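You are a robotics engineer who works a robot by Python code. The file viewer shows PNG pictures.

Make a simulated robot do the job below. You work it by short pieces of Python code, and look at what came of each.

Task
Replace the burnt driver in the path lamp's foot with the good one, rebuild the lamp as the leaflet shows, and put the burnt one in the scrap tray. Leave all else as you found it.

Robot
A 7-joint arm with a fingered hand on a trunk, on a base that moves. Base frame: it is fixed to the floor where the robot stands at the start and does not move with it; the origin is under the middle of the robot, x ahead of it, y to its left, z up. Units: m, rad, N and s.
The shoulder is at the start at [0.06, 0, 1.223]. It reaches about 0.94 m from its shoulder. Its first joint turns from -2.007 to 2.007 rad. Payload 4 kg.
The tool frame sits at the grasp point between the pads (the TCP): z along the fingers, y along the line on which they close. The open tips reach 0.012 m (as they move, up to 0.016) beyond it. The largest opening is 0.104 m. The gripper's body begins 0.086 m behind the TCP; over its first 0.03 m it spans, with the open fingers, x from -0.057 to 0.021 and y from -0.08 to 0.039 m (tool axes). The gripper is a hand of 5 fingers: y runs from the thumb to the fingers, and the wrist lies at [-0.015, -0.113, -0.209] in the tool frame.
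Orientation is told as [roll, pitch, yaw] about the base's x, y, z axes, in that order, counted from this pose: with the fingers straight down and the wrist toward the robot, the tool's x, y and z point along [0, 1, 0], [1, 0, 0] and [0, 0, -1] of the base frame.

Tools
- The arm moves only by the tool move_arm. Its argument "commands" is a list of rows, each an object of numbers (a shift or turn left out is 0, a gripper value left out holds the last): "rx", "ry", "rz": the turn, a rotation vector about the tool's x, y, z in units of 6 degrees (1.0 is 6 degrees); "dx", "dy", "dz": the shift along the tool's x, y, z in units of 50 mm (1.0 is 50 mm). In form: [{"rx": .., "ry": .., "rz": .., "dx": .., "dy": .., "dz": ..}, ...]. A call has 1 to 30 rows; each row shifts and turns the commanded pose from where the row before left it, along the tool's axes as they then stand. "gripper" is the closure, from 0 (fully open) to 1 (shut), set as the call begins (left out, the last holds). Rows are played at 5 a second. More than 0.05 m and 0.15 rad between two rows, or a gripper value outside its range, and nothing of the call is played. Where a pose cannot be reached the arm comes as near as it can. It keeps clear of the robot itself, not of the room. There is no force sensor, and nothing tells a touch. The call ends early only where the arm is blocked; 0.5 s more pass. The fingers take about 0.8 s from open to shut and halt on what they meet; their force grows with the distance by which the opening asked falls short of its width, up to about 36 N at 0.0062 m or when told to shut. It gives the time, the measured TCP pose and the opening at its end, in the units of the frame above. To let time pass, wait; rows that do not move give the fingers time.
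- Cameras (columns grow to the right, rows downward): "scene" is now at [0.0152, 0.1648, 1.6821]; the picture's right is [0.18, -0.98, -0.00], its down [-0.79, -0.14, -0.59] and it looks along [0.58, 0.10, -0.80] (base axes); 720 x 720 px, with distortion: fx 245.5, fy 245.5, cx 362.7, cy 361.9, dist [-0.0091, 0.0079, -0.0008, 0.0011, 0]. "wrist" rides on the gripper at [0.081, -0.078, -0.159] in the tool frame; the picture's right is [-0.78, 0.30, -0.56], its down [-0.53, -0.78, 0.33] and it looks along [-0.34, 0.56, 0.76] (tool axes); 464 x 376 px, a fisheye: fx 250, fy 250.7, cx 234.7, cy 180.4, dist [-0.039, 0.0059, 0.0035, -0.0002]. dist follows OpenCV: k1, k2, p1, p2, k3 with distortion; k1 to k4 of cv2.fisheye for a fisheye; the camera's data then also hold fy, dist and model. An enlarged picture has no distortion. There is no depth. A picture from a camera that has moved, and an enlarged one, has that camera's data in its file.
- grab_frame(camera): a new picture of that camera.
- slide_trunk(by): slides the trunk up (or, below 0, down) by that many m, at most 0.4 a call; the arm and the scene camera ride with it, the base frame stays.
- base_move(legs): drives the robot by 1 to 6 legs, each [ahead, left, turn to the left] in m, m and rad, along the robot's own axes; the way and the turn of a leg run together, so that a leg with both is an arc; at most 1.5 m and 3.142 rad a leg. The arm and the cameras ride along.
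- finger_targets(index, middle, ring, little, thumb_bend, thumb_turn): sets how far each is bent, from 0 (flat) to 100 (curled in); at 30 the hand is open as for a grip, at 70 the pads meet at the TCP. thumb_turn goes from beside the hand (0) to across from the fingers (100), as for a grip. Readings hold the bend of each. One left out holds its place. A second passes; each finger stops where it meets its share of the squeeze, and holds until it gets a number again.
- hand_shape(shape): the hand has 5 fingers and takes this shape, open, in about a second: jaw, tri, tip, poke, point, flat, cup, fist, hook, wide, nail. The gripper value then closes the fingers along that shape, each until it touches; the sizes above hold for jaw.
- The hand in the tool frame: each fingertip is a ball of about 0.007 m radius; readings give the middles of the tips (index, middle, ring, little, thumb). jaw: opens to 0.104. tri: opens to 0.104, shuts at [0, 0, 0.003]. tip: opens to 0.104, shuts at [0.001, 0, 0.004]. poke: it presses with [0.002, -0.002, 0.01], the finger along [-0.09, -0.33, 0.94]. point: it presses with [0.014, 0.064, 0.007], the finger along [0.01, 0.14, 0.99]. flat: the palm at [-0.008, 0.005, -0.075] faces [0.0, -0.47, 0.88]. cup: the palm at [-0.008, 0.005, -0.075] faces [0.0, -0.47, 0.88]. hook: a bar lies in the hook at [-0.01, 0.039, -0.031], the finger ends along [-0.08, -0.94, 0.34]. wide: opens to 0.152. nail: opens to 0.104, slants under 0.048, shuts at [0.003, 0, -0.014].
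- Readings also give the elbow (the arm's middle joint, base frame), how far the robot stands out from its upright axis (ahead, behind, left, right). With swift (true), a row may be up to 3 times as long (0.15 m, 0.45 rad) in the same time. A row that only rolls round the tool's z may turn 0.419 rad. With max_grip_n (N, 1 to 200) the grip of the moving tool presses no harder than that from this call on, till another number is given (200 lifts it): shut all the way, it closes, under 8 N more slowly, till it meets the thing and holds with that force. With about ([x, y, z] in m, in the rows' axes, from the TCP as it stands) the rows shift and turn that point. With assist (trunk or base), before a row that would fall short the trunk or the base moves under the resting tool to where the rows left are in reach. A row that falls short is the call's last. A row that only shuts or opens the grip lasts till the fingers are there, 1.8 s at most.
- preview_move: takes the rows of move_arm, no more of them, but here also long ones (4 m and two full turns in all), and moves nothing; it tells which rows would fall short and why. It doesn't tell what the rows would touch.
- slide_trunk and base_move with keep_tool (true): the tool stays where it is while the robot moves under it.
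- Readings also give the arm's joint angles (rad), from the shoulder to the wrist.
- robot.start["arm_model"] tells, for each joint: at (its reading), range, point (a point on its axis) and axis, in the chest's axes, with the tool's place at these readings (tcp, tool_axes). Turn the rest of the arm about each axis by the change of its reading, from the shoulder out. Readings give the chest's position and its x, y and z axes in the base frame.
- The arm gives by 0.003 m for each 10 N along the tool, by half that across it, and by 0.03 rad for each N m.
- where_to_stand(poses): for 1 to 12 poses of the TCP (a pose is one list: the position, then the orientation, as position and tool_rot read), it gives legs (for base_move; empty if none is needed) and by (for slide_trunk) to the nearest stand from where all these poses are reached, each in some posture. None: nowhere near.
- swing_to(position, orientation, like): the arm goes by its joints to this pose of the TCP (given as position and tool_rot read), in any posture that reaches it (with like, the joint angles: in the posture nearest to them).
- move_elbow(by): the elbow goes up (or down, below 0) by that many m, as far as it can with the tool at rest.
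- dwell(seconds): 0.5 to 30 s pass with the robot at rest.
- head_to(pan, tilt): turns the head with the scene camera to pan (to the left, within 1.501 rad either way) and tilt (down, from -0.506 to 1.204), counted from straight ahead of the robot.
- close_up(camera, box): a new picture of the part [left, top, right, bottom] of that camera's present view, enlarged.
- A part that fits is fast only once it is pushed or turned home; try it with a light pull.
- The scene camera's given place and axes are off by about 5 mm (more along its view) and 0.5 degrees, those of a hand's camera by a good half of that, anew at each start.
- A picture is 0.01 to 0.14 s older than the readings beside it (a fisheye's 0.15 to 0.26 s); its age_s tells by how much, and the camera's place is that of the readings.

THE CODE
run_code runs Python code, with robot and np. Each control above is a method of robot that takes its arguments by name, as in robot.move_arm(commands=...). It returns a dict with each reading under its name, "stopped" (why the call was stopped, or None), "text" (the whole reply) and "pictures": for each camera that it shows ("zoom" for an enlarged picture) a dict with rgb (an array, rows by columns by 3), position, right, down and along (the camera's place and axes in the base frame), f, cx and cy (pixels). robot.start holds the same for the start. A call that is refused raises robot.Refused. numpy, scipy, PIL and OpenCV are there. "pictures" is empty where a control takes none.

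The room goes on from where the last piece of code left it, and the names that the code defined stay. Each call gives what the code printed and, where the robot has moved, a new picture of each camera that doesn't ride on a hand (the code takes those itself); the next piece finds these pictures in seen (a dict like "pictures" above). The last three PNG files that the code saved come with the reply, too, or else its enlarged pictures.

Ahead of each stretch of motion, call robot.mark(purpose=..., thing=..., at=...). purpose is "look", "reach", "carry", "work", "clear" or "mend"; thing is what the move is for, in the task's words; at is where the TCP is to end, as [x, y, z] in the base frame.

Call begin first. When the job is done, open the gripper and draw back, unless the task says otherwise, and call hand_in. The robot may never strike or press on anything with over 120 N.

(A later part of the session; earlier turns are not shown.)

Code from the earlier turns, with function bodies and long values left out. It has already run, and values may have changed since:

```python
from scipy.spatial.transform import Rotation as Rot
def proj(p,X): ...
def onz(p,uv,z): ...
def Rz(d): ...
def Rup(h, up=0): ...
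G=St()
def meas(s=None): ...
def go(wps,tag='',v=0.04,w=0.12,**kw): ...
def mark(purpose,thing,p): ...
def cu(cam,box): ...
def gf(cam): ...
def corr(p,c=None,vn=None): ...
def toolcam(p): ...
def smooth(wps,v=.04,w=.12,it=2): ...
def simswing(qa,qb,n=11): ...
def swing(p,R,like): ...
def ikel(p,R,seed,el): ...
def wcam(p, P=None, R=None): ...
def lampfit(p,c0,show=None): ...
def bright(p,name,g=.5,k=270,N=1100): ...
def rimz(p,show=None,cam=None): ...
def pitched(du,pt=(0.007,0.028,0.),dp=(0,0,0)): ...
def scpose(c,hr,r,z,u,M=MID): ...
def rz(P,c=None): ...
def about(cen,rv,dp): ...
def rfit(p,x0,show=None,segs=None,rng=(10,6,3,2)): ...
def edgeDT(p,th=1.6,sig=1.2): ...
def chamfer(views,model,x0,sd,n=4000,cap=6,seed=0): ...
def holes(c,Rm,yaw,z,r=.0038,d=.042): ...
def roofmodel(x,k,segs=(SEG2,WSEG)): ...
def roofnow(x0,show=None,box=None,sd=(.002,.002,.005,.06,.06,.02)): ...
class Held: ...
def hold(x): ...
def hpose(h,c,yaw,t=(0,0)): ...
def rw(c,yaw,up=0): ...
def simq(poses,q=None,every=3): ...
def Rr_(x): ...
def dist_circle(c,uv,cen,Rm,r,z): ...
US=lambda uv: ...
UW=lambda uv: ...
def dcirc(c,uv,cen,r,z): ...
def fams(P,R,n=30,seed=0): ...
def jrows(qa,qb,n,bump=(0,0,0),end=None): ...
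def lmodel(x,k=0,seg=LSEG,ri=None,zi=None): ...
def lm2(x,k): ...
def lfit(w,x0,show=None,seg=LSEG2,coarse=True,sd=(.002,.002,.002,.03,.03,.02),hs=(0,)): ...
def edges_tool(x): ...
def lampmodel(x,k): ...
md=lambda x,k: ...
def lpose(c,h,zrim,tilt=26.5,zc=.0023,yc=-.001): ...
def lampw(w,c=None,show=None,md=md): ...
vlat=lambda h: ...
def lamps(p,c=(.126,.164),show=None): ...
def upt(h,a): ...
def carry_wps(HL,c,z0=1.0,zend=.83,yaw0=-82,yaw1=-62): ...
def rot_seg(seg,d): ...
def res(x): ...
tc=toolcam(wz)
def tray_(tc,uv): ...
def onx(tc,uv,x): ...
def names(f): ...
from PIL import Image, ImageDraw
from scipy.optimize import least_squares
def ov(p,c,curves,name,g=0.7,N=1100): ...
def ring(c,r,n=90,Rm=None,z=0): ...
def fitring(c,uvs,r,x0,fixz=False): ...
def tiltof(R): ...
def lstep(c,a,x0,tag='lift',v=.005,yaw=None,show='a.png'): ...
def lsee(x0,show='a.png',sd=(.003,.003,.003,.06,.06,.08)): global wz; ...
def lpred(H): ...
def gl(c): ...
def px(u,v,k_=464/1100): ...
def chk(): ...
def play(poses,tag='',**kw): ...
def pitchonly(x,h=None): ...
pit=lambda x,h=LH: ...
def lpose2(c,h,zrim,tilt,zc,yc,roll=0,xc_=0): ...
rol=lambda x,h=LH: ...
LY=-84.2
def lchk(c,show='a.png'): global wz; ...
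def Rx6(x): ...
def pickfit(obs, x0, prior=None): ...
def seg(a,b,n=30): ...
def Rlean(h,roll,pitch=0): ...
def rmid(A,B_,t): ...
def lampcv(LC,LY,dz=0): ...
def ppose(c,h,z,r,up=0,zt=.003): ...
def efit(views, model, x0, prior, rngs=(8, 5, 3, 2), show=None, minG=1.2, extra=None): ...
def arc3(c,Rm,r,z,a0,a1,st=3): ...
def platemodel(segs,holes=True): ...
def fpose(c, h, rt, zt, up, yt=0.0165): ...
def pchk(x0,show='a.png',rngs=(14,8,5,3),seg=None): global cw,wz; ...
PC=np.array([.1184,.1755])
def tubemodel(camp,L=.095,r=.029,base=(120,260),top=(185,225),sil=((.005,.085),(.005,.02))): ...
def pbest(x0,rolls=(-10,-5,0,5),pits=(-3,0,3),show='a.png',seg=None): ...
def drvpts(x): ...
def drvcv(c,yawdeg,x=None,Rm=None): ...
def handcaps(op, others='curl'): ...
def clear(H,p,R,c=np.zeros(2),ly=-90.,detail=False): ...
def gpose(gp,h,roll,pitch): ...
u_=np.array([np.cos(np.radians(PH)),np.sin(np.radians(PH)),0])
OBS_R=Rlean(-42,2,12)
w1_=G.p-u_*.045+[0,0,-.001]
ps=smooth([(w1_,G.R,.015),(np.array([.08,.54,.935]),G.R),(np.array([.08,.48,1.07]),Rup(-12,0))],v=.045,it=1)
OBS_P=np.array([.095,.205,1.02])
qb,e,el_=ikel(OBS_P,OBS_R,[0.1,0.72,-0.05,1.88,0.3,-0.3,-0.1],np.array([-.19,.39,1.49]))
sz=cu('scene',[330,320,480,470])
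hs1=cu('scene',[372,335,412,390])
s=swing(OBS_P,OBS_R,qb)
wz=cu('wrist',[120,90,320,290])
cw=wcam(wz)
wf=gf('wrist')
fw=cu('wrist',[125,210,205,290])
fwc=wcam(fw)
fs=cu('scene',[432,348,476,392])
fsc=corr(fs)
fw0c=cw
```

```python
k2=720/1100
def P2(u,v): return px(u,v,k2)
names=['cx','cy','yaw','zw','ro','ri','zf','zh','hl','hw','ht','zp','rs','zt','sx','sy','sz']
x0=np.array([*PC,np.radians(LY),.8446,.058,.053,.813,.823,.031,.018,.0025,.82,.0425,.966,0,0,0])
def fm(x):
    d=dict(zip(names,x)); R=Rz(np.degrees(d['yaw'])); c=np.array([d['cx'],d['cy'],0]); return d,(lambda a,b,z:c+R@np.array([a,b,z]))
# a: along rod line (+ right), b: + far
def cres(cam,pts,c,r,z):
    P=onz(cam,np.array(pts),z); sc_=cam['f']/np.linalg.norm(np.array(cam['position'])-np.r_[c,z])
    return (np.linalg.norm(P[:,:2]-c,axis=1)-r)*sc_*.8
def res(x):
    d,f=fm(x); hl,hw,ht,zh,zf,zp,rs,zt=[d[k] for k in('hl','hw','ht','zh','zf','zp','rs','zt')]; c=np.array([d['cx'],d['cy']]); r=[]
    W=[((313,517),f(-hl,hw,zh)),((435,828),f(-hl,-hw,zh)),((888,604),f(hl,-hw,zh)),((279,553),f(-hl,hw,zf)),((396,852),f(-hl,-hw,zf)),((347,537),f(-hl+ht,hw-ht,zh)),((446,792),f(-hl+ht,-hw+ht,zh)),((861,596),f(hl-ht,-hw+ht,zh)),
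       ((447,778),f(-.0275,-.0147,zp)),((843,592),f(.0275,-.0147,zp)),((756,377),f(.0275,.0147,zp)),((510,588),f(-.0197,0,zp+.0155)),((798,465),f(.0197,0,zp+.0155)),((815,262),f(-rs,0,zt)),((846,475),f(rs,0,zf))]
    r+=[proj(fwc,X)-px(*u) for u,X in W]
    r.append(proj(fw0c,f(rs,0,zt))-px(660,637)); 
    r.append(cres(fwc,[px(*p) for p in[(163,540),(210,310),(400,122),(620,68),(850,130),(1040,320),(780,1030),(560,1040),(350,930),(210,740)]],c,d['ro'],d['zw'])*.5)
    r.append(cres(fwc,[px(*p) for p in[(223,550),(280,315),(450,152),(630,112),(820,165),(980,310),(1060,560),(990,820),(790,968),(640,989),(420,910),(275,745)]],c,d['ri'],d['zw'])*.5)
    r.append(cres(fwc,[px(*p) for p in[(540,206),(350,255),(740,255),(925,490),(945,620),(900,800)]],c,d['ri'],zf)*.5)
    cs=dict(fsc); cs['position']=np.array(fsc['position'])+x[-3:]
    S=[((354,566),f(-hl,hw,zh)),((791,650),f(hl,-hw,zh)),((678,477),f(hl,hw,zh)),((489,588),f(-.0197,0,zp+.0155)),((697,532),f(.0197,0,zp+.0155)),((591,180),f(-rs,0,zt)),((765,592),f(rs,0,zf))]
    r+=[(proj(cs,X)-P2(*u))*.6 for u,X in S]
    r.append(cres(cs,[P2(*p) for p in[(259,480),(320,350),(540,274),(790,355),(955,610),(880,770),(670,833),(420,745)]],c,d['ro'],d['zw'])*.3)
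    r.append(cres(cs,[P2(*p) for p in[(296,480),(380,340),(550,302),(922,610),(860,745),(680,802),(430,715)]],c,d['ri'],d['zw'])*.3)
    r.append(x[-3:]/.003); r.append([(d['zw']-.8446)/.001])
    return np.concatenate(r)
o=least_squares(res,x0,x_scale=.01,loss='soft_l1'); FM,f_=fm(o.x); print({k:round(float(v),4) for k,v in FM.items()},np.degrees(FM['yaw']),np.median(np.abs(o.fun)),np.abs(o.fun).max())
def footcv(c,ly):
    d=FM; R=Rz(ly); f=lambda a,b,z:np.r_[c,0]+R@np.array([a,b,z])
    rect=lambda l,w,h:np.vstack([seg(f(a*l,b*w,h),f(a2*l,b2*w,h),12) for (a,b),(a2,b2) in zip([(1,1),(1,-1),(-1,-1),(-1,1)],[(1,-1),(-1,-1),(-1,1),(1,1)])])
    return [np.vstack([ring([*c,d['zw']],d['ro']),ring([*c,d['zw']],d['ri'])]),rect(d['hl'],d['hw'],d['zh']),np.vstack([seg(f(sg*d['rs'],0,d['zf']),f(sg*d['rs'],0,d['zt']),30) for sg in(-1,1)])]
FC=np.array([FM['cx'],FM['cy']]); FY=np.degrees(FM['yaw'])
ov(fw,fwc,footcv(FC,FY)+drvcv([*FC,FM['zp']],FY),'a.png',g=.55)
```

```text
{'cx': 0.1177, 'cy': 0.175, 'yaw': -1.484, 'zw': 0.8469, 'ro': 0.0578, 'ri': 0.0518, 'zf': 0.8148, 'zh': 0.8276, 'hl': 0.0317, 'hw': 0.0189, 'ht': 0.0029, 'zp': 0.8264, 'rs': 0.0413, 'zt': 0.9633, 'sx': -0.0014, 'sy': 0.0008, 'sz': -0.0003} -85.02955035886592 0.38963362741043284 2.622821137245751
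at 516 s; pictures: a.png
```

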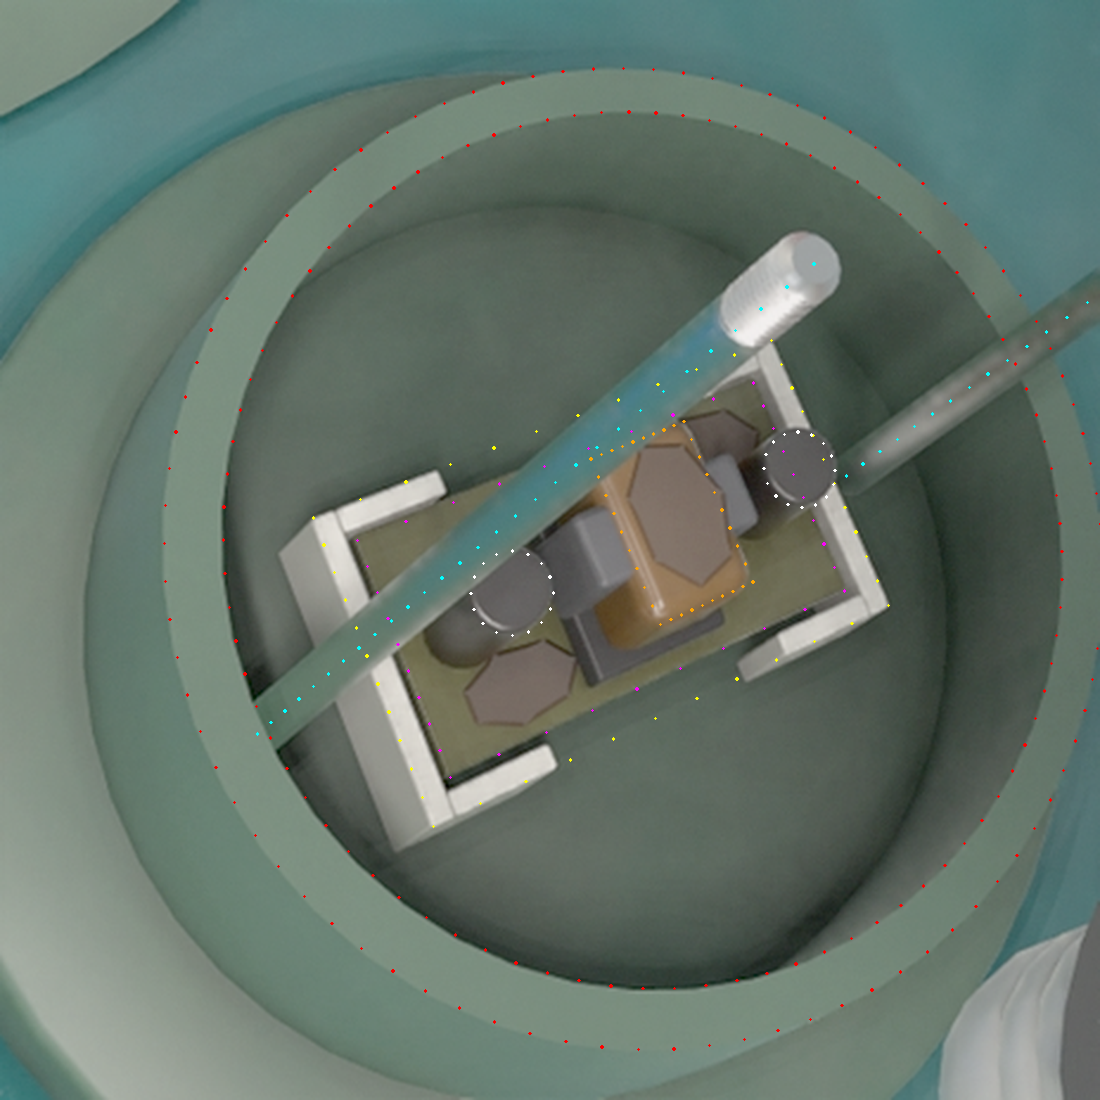

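```python
def capov(pic,cam,H,P,R,name,sel=None,g=.6):
    im=Image.fromarray(np.clip((pic['rgb']/255.)**g*270,0,255).astype(np.uint8)).resize((1100,1100),Image.LANCZOS); d=ImageDraw.Draw(im); s_=1100/pic['rgb'].shape[1]
    Pn,Rr,N=H; W=Pn@R.T+P; u=(proj(cam,W)+.5)*s_; z=(W-np.array(cam['position']))@np.array(cam['along'])
    for i,(uu,r,zz,n) in enumerate(zip(u,Rr,z,N)):
        if (i==0 or i==len(N)-1 or N[i-1]!=n or N[i+1]!=n or np.linalg.norm(Pn[i]-Pn[i-1])>.006 or np.linalg.norm(Pn[i]-Pn[i+1])>.006) and n not in('wrist','cam') and zz>.02:
            rp=r/zz*cam['f']*s_; d.ellipse([uu[0]-rp,uu[1]-rp,uu[0]+rp,uu[1]+rp],outline={'i':'red','t':'orange','m':'yellow','r':'cyan','l':'magenta','p':'white'}[n[0]])
    im.save(name)
H_=handcaps(.098,'curl')
capov(hs1,corr(hs1),H_,*meas(hs1['s']),'a.png')
capov(tc,toolcam(tc),handcaps(.044),np.zeros(3),np.eye(3),'b.png')
def clear(H,p,R,c=np.zeros(2),ly=-90.,detail=False,zw=.8446):
    P,Rr,N=H; W=P@R.T+p; u=np.array([np.cos(np.radians(ly)),np.sin(np.radians(ly))]); out={}
    for nm,sg in(('rodR',1),('rodL',-1)):
        out[nm]=np.sqrt(((W[:,:2]-c-sg*.0418*u)**2).sum(1)+np.maximum(W[:,2]-zw-.119,0)**2)-Rr-.0025
    r=np.linalg.norm(W[:,:2]-c,axis=1)
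    out['wall']=np.sqrt(np.maximum(np.abs(r-.055)-.003,0)**2+np.maximum(W[:,2]-zw,0)**2)-Rr
    if detail: return {k:(round(float(v.min()*1e3),1),str(N[v.argmin()])) for k,v in out.items()}
    return min(v.min() for v in out.values())
H_=handcaps(.030,'curl')
for ph in(8,10,12,14):
    for ro in(-2,2,6,10): print(ph,ro,clear(H_,*gpose([0,0,.8353],-50,ro,ph),detail=True))
```

```text
8 -2 {'rodR': (-4.1, 'r1'), 'rodL': (-0.2, 'palm'), 'wall': (9.0, 't2')}
8 2 {'rodR': (-3.2, 'r1'), 'rodL': (7.0, 'palm'), 'wall': (9.0, 't2')}
8 6 {'rodR': (-2.6, 'palm'), 'rodL': (14.3, 'palm'), 'wall': (8.9, 't2')}
8 10 {'rodR': (-4.3, 'm1'), 'rodL': (18.1, 'ttip'), 'wall': (8.8, 't2')}
10 -2 {'rodR': (-1.2, 'r1'), 'rodL': (-0.1, 'palm'), 'wall': (8.1, 't2')}
10 2 {'rodR': (-0.6, 'r1'), 'rodL': (7.0, 'palm'), 'wall': (8.1, 't2')}
10 6 {'rodR': (0.4, 'palm'), 'rodL': (14.0, 'palm'), 'wall': (8.0, 't2')}
10 10 {'rodR': (-2.1, 'm1'), 'rodL': (17.9, 'ttip'), 'wall': (7.9, 't2')}
12 -2 {'rodR': (1.6, 'r1'), 'rodL': (0.0, 'palm'), 'wall': (7.0, 't2')}
12 2 {'rodR': (2.1, 'r1'), 'rodL': (6.9, 'palm'), 'wall': (7.0, 't2')}
12 6 {'rodR': (3.2, 'm1'), 'rodL': (13.8, 'palm'), 'wall': (6.9, 't2')}
12 10 {'rodR': (0.4, 'm1'), 'rodL': (17.7, 'ttip'), 'wall': (6.8, 't2')}
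14 -2 {'rodR': (4.6, 'r1'), 'rodL': (0.0, 'palm'), 'wall': (5.9, 't2')}
14 2 {'rodR': (5.0, 'r1'), 'rodL': (6.8, 'palm'), 'wall': (5.9, 't2')}
14 6 {'rodR': (5.4, 'm1'), 'rodL': (13.6, 'palm'), 'wall': (5.9, 't2')}
14 10 {'rodR': (3.1, 'm1'), 'rodL': (17.5, 'ttip'), 'wall': (5.8, 't2')}
at 516 s; pictures: a.png, b.png
```

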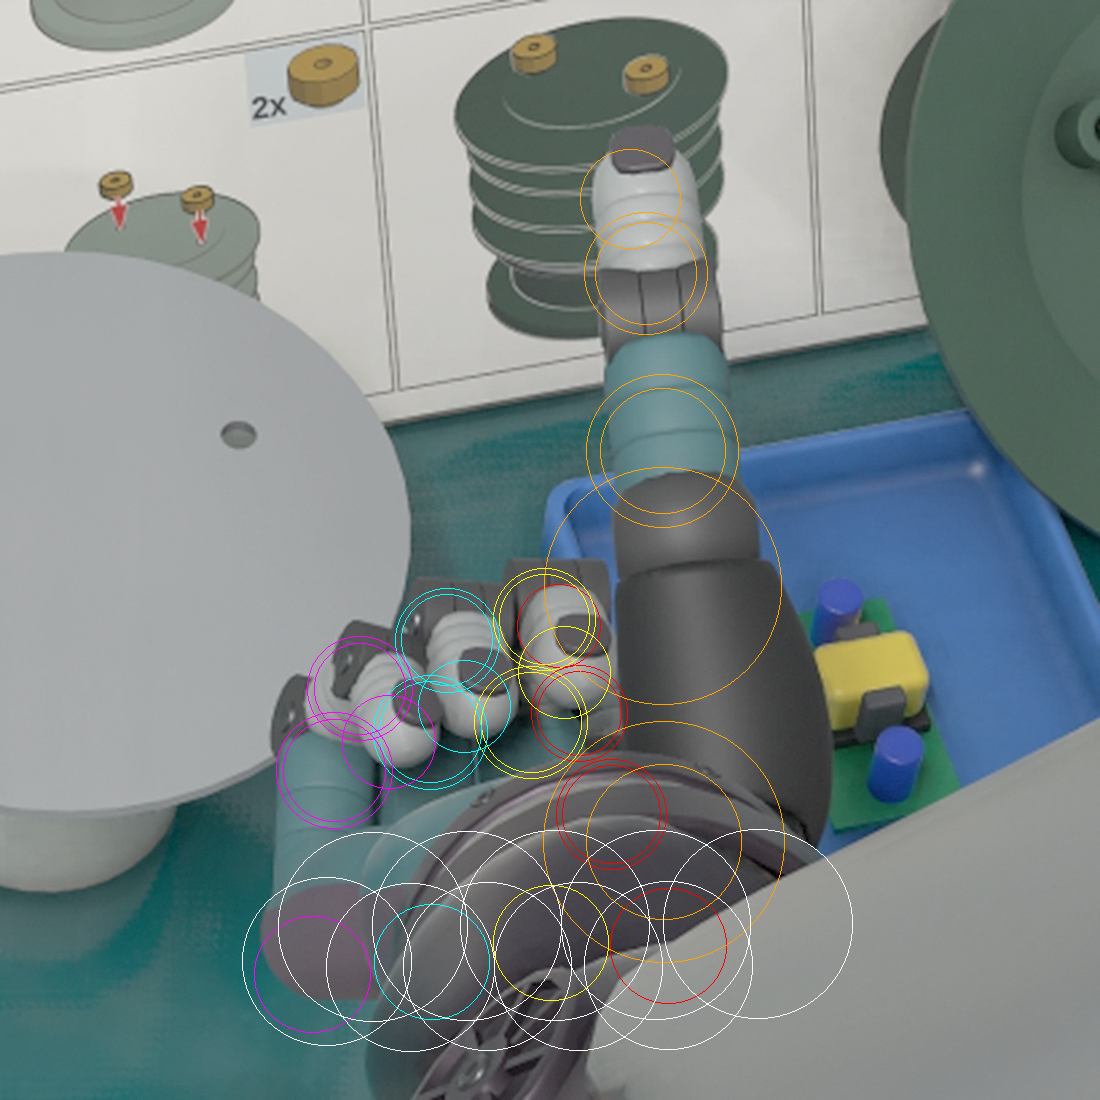

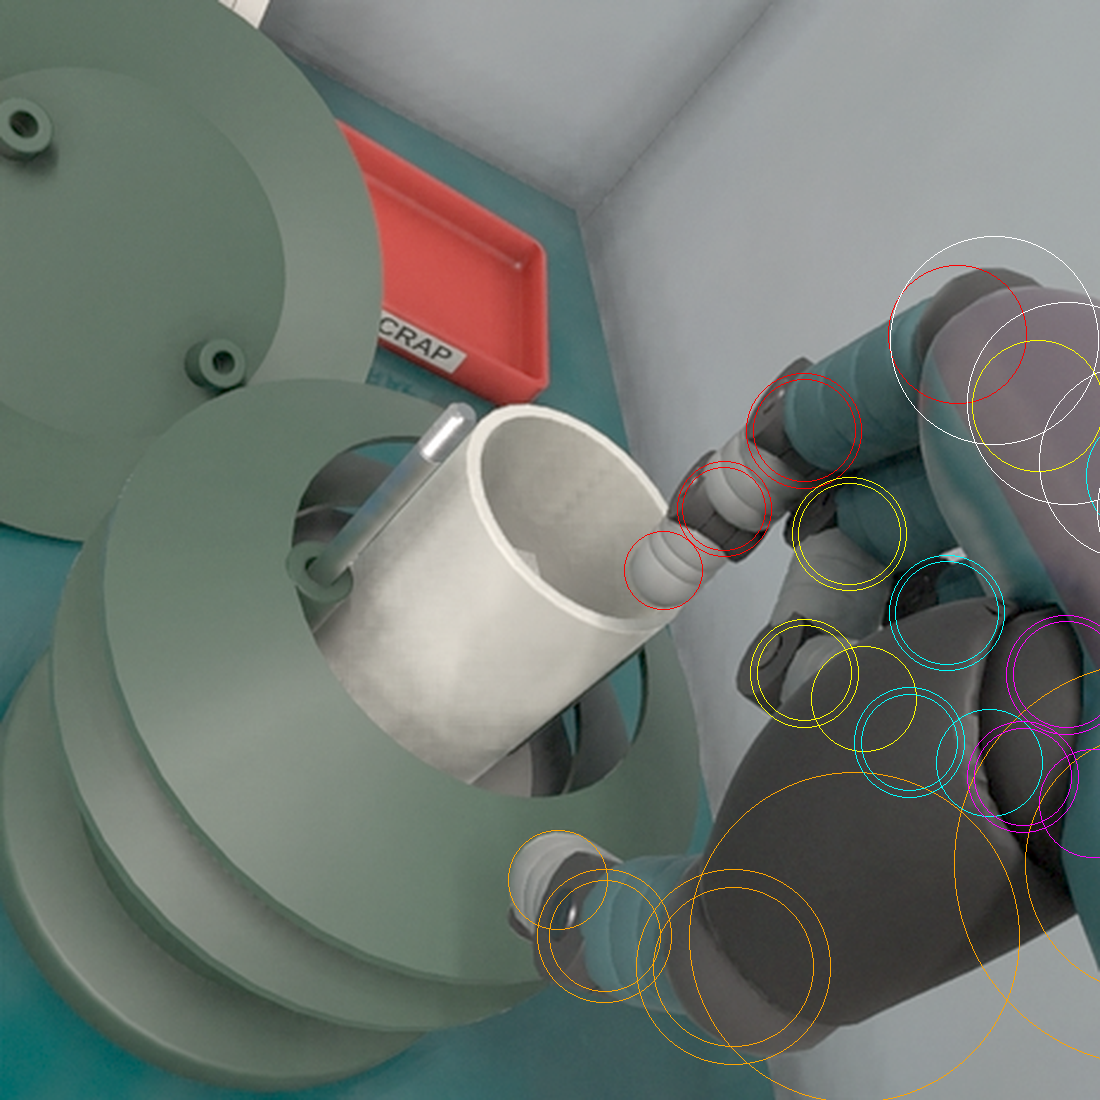

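```python
DH=FY+90-49.5; DRO,DPI=4,14
def dgp(c,yaw,zp,hc=.0118): return gpose([*c,zp+hc],yaw+90-49.5,DRO,DPI)
gp,gR=dgp(FC,FY,FM['zp']); print(gp,DH,clear(handcaps(.03),gp,gR,FC,FY,True,FM['zw']))
mark('reach','burnt driver',gp)
ps=smooth([(np.r_[gp[:2],.985],gR,.03),(np.r_[gp[:2],.925],gR,.025)],it=1)
print(min(clear(handcaps(.04),p_,R_,FC,FY,False,FM['zw']) for p_,R_ in ps))
s=play(ps,'down',gripper=.69,max_grip_n=10)
wz=cu('wrist',[120,90,320,290]); cw=wcam(wz)
ov(wz,cw,footcv(FC,FY)+drvcv([*FC,FM['zp']],FY),'a.png',g=.55)
sz=cu('scene',[425,325,495,395]); bright(sz,'b.png',g=.6)
```

```text
[0.1168 0.1754 0.842 ] -44.52955035886592 {'rodR': (5.6, 'r1'), 'rodL': (10.5, 'palm'), 'wall': (6.1, 't2')}
0.0072479872950156
down t 517.9 stop None pos [0.1172 0.1748 0.9259] err mm [ 0.3 -0.7  0.9] rot [ 0.19 -0.13  0.14] open 0.0354 q [ 0.23  0.98  0.05  1.72  0.29 -0.47 -0.12] elb [-0.15  0.34  1.42]
at 518 s; pictures: scene, a.png, b.png
```

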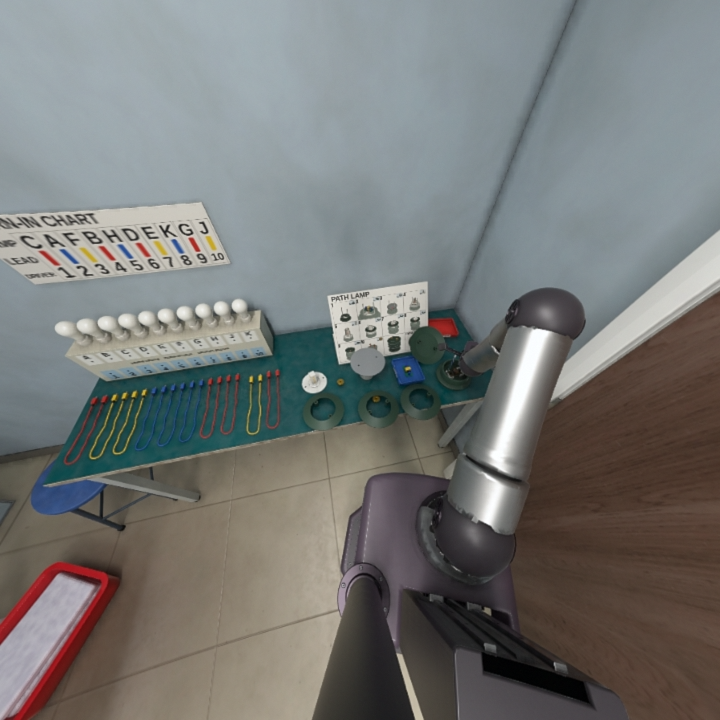

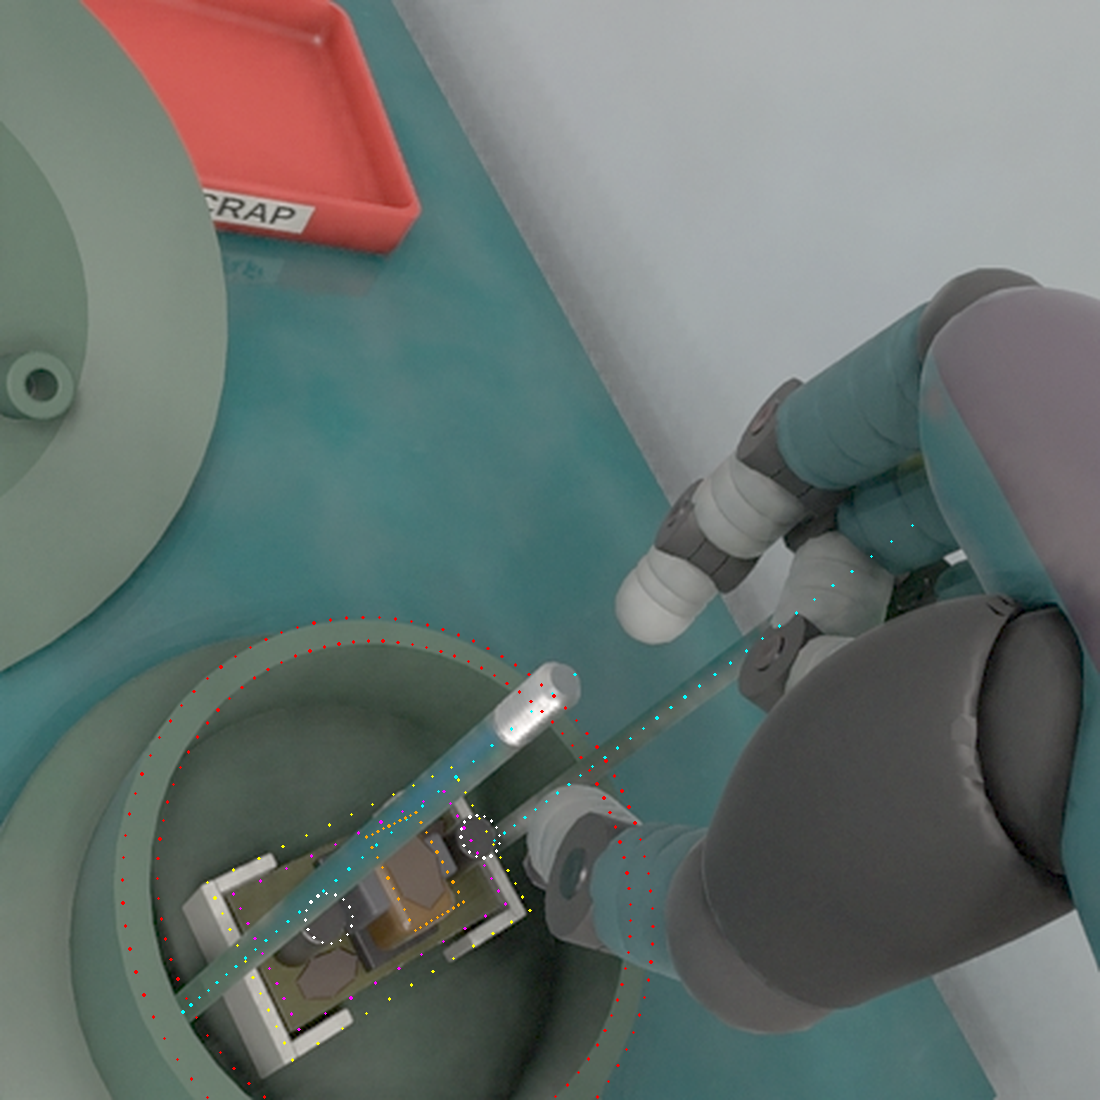

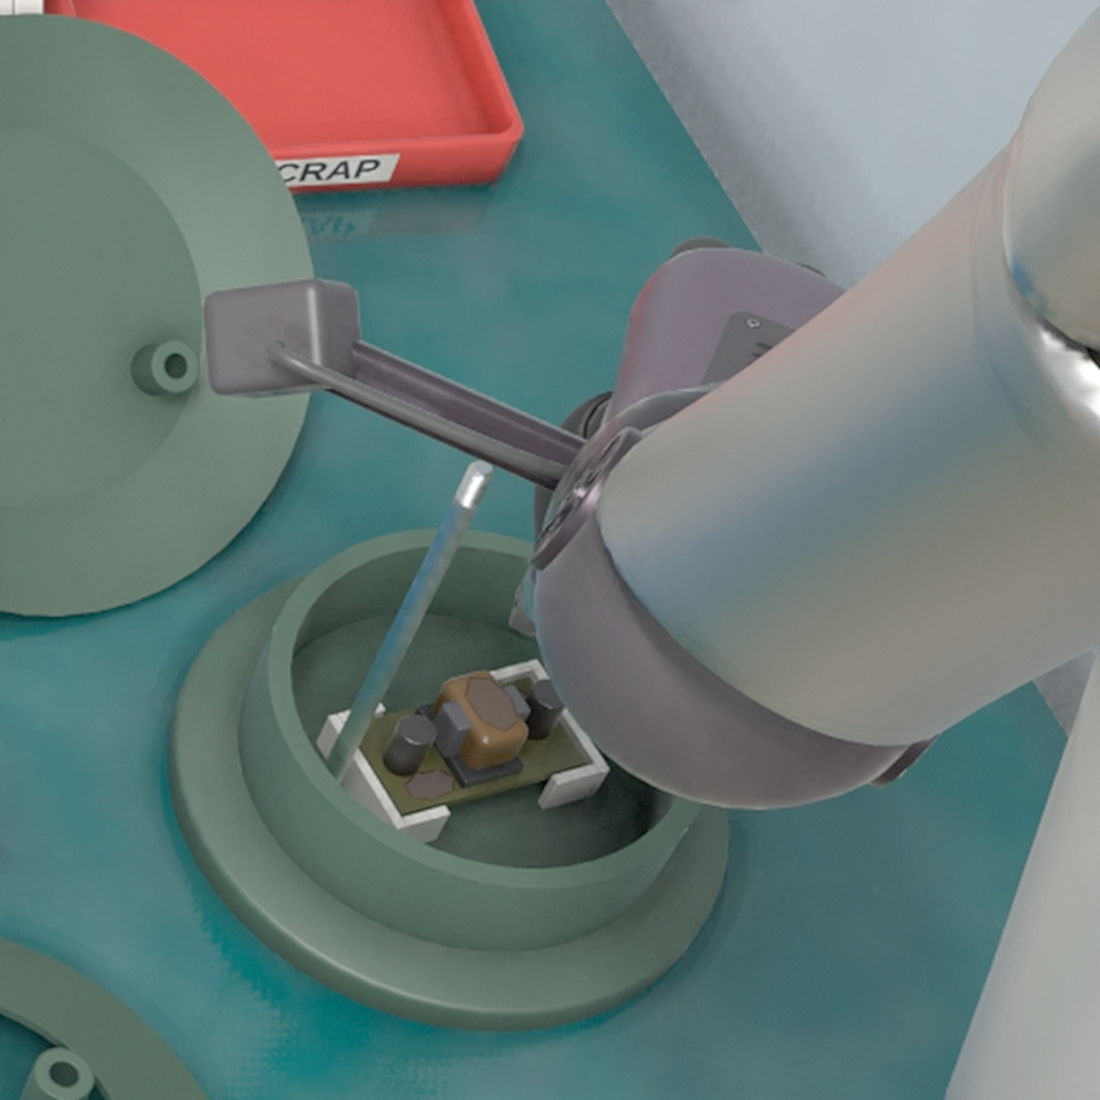

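```python
def footmodel(arcs=((-170,-10),(10,170)),rods=True,holder=True,inner=True):
    def md(x,i):
        d=FM; R=Rot.from_rotvec([x[4],x[5],0]).as_matrix()@Rz(np.degrees(x[3])); c=x[:3]; f=lambda a,b,z:c+R@np.array([a,b,z-d['zw']])
        out=[]
        for a0,a1 in arcs:
            t=np.radians(np.arange(a0,a1+1,4.))
            for r in((d['ro'],d['ri']) if inner else (d['ro'],)): out.append(np.array([f(r*np.cos(a),r*np.sin(a),d['zw']) for a in t]))
        if holder:
            hl,hw,zh=d['hl'],d['hw'],d['zh']
            out+=[seg(f(-hl,-hw,zh),f(-hl+.013,-hw,zh),6),seg(f(-hl,hw,zh),f(-hl+.013,hw,zh),6),seg(f(-hl,-hw,d['zf']),f(-hl,-.002,d['zf']),6),seg(f(hl,-hw,zh),f(hl,-.006,zh),6)]
        if rods:
            cp=np.array(cw['position'])
            for sg,z0,z1 in((-1,.86,.955),)+(((1,.85,.89),) if rods==2 else ()):
                a,b=f(sg*d['rs'],0,z0),f(sg*d['rs'],0,z1); n=np.cross(R[:,2],a-cp); n/=np.linalg.norm(n)
                out+=[seg(a+k*.0026*n,b+k*.0026*n,20) for k in(-1,1)]
        return out
    return md
def ffit(x0,show='a.png',box=[110,130,290,310],rngs=(8,5,3,2),**kw):
    global wz,cw
    wz=cu('wrist',box); cw=wcam(wz)
    x,q_=efit([(wz,cw)],footmodel(**kw),x0,[.003,.003,.003,.03,.004,.004],rngs=rngs,show=[show])
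    print('  foot',np.round(x[:3],4),'yaw %.1f'%np.degrees(x[3]),'tilt',np.round(np.degrees(x[4:]),2),q_); return x
xf=ffit(np.array([*FC,.845,np.radians(FY),0,0]),box=[110,170,290,350],arcs=((20,250),),rods=2)
sref=sz
```

```text
foot [0.1174 0.1764 0.8468] yaw -85.2 tilt [-0.16  0.1 ] (215, 0.24)
at 518 s; pictures: a.png
```

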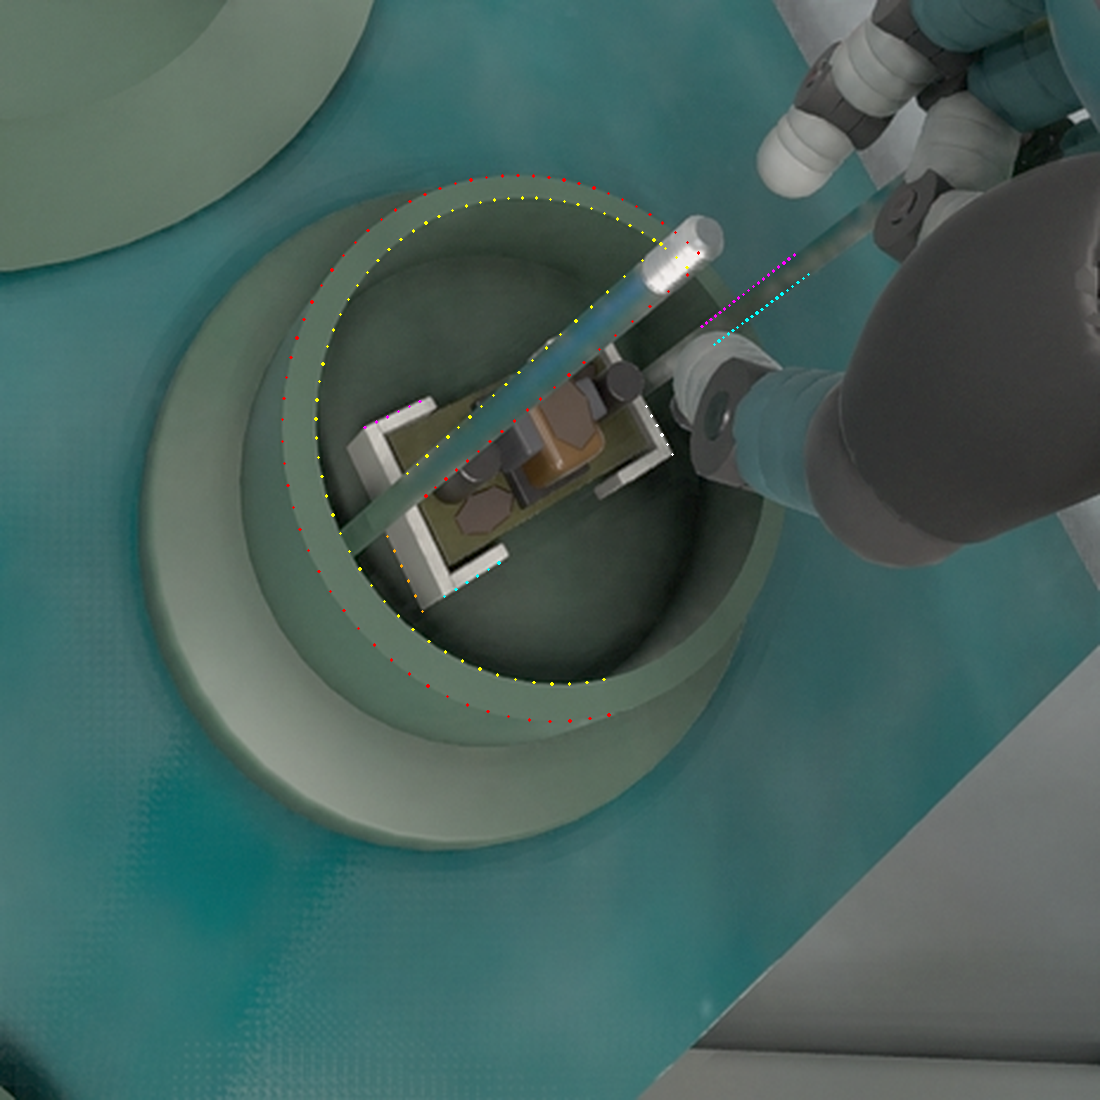

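```python
FC=xf[:2].copy(); FY=np.degrees(xf[3])
gp,gR=dgp(FC,FY,xf[2]-.0205)
s=go([(np.r_[gp[:2],.862],gR)],'down',v=.009,gripper=.72)
xf=ffit(xf,box=[130,100,320,290],arcs=((60,230),),rods=1)
sz=cu('scene',[425,325,495,395]); bright(sz,'b.png',g=.6)
print(s['fingertips'])
```

```text
down t 520.1 stop None pos [0.1184 0.1766 0.8629] err mm [ 1.9 -0.3  0.9] rot [ 0.19 -0.13  0.33] open 0.0317 q [ 0.24  1.15  0.07  1.65  0.25 -0.56 -0.09] elb [-0.13  0.32  1.37]
  foot [0.1166 0.1757 0.8471] yaw -85.6 tilt [-0.26  0.11] (140, 0.23)
[[0.0011, 0.0219, 0.0042], [-0.0087, -0.0029, -0.0466], [-0.0255, -0.0074, -0.0563], [-0.0366, -0.0076, -0.0618], [-0.0006, -0.0222, 0.003]]
at 520 s; pictures: scene, a.png, b.png
```

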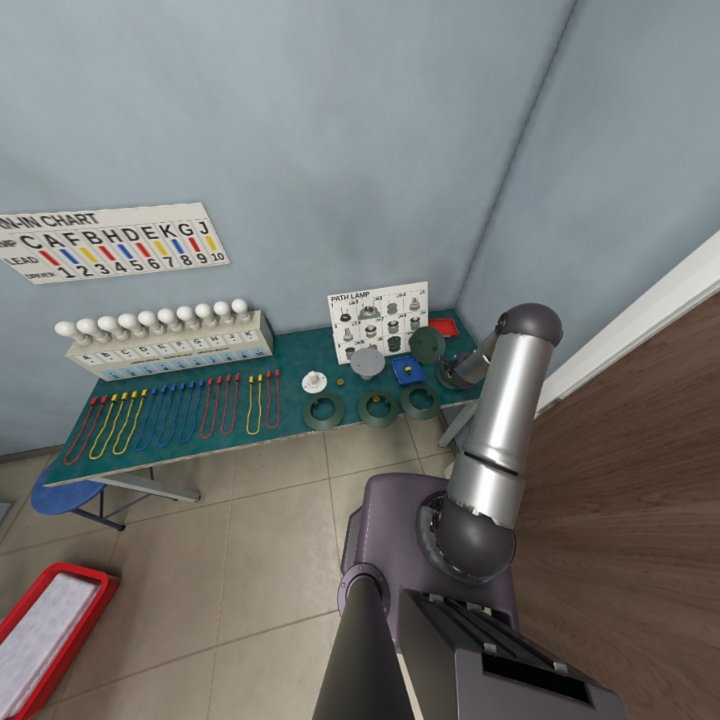

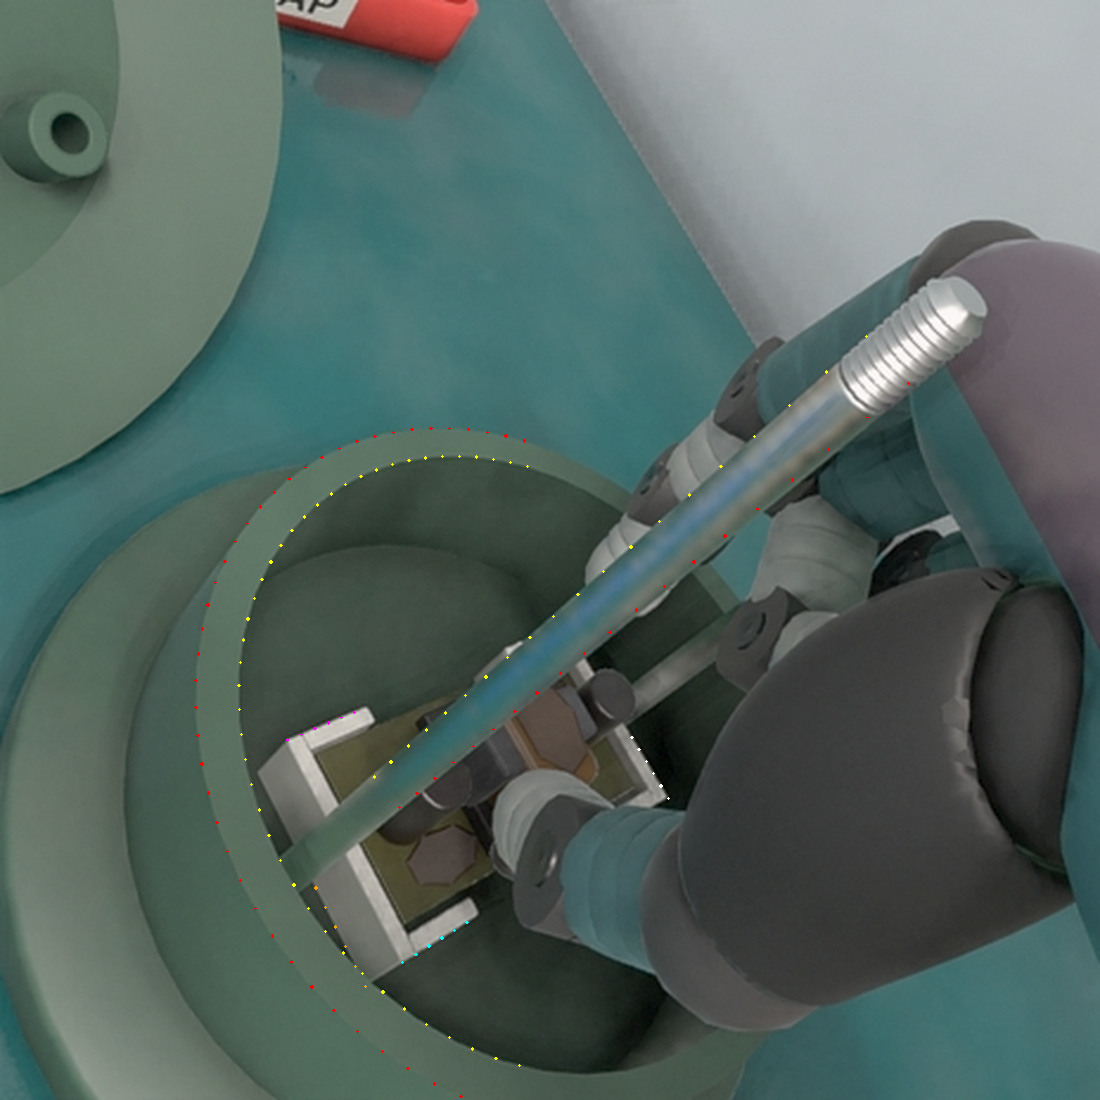

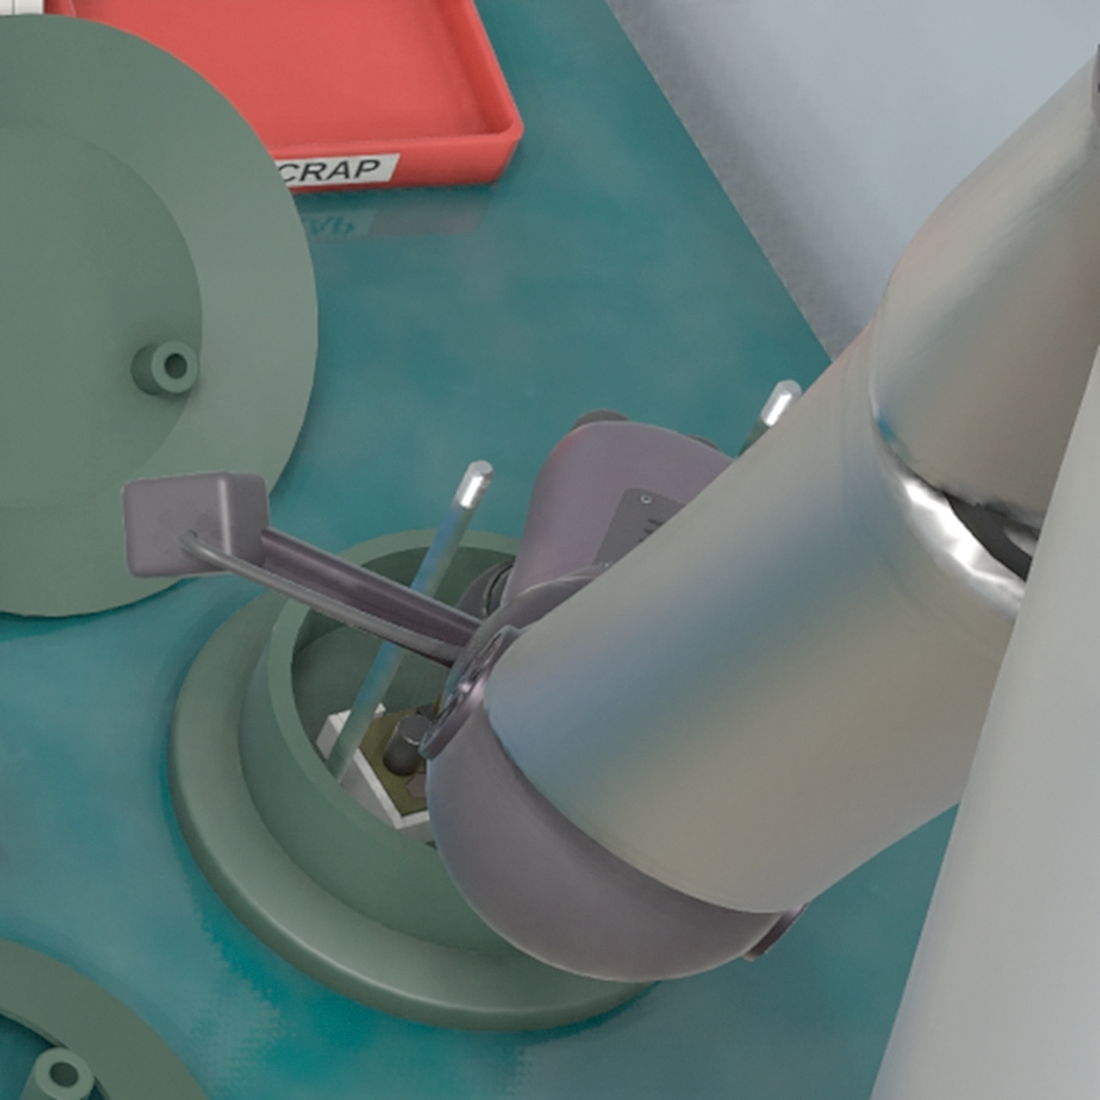

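```python
FC=xf[:2].copy(); FY=-85.3
gp,gR=dgp(FC+[.0004,0],FY,xf[2]-.0205); print(gp)
s=go([(gp,gR)],'down',v=.007)
xf=ffit(xf,box=[130,100,320,290],arcs=((60,230),),rods=1,show='c.png')
w_=cu('wrist',[175,150,285,260]); ov(w_,wcam(w_),drvcv([*xf[:2],xf[2]-.0205],FY),'a.png',g=.5)
sz=cu('scene',[425,325,495,395]); bright(sz,'b.png',g=.6)
```

```text
[0.1162 0.1762 0.8423]
down t 521.3 stop None pos [0.1169 0.1769 0.8436] err mm [0.8 0.8 1.3] rot [ 0.19 -0.13  0.41] open 0.0315 q [ 0.24  1.2   0.07  1.62  0.24 -0.58 -0.08] elb [-0.12  0.31  1.35]
  foot [0.1177 0.1753 0.8461] yaw -85.6 tilt [-0.32  0.11] (139, 0.22)
at 521 s; pictures: scene, c.png, a.png, b.png
```

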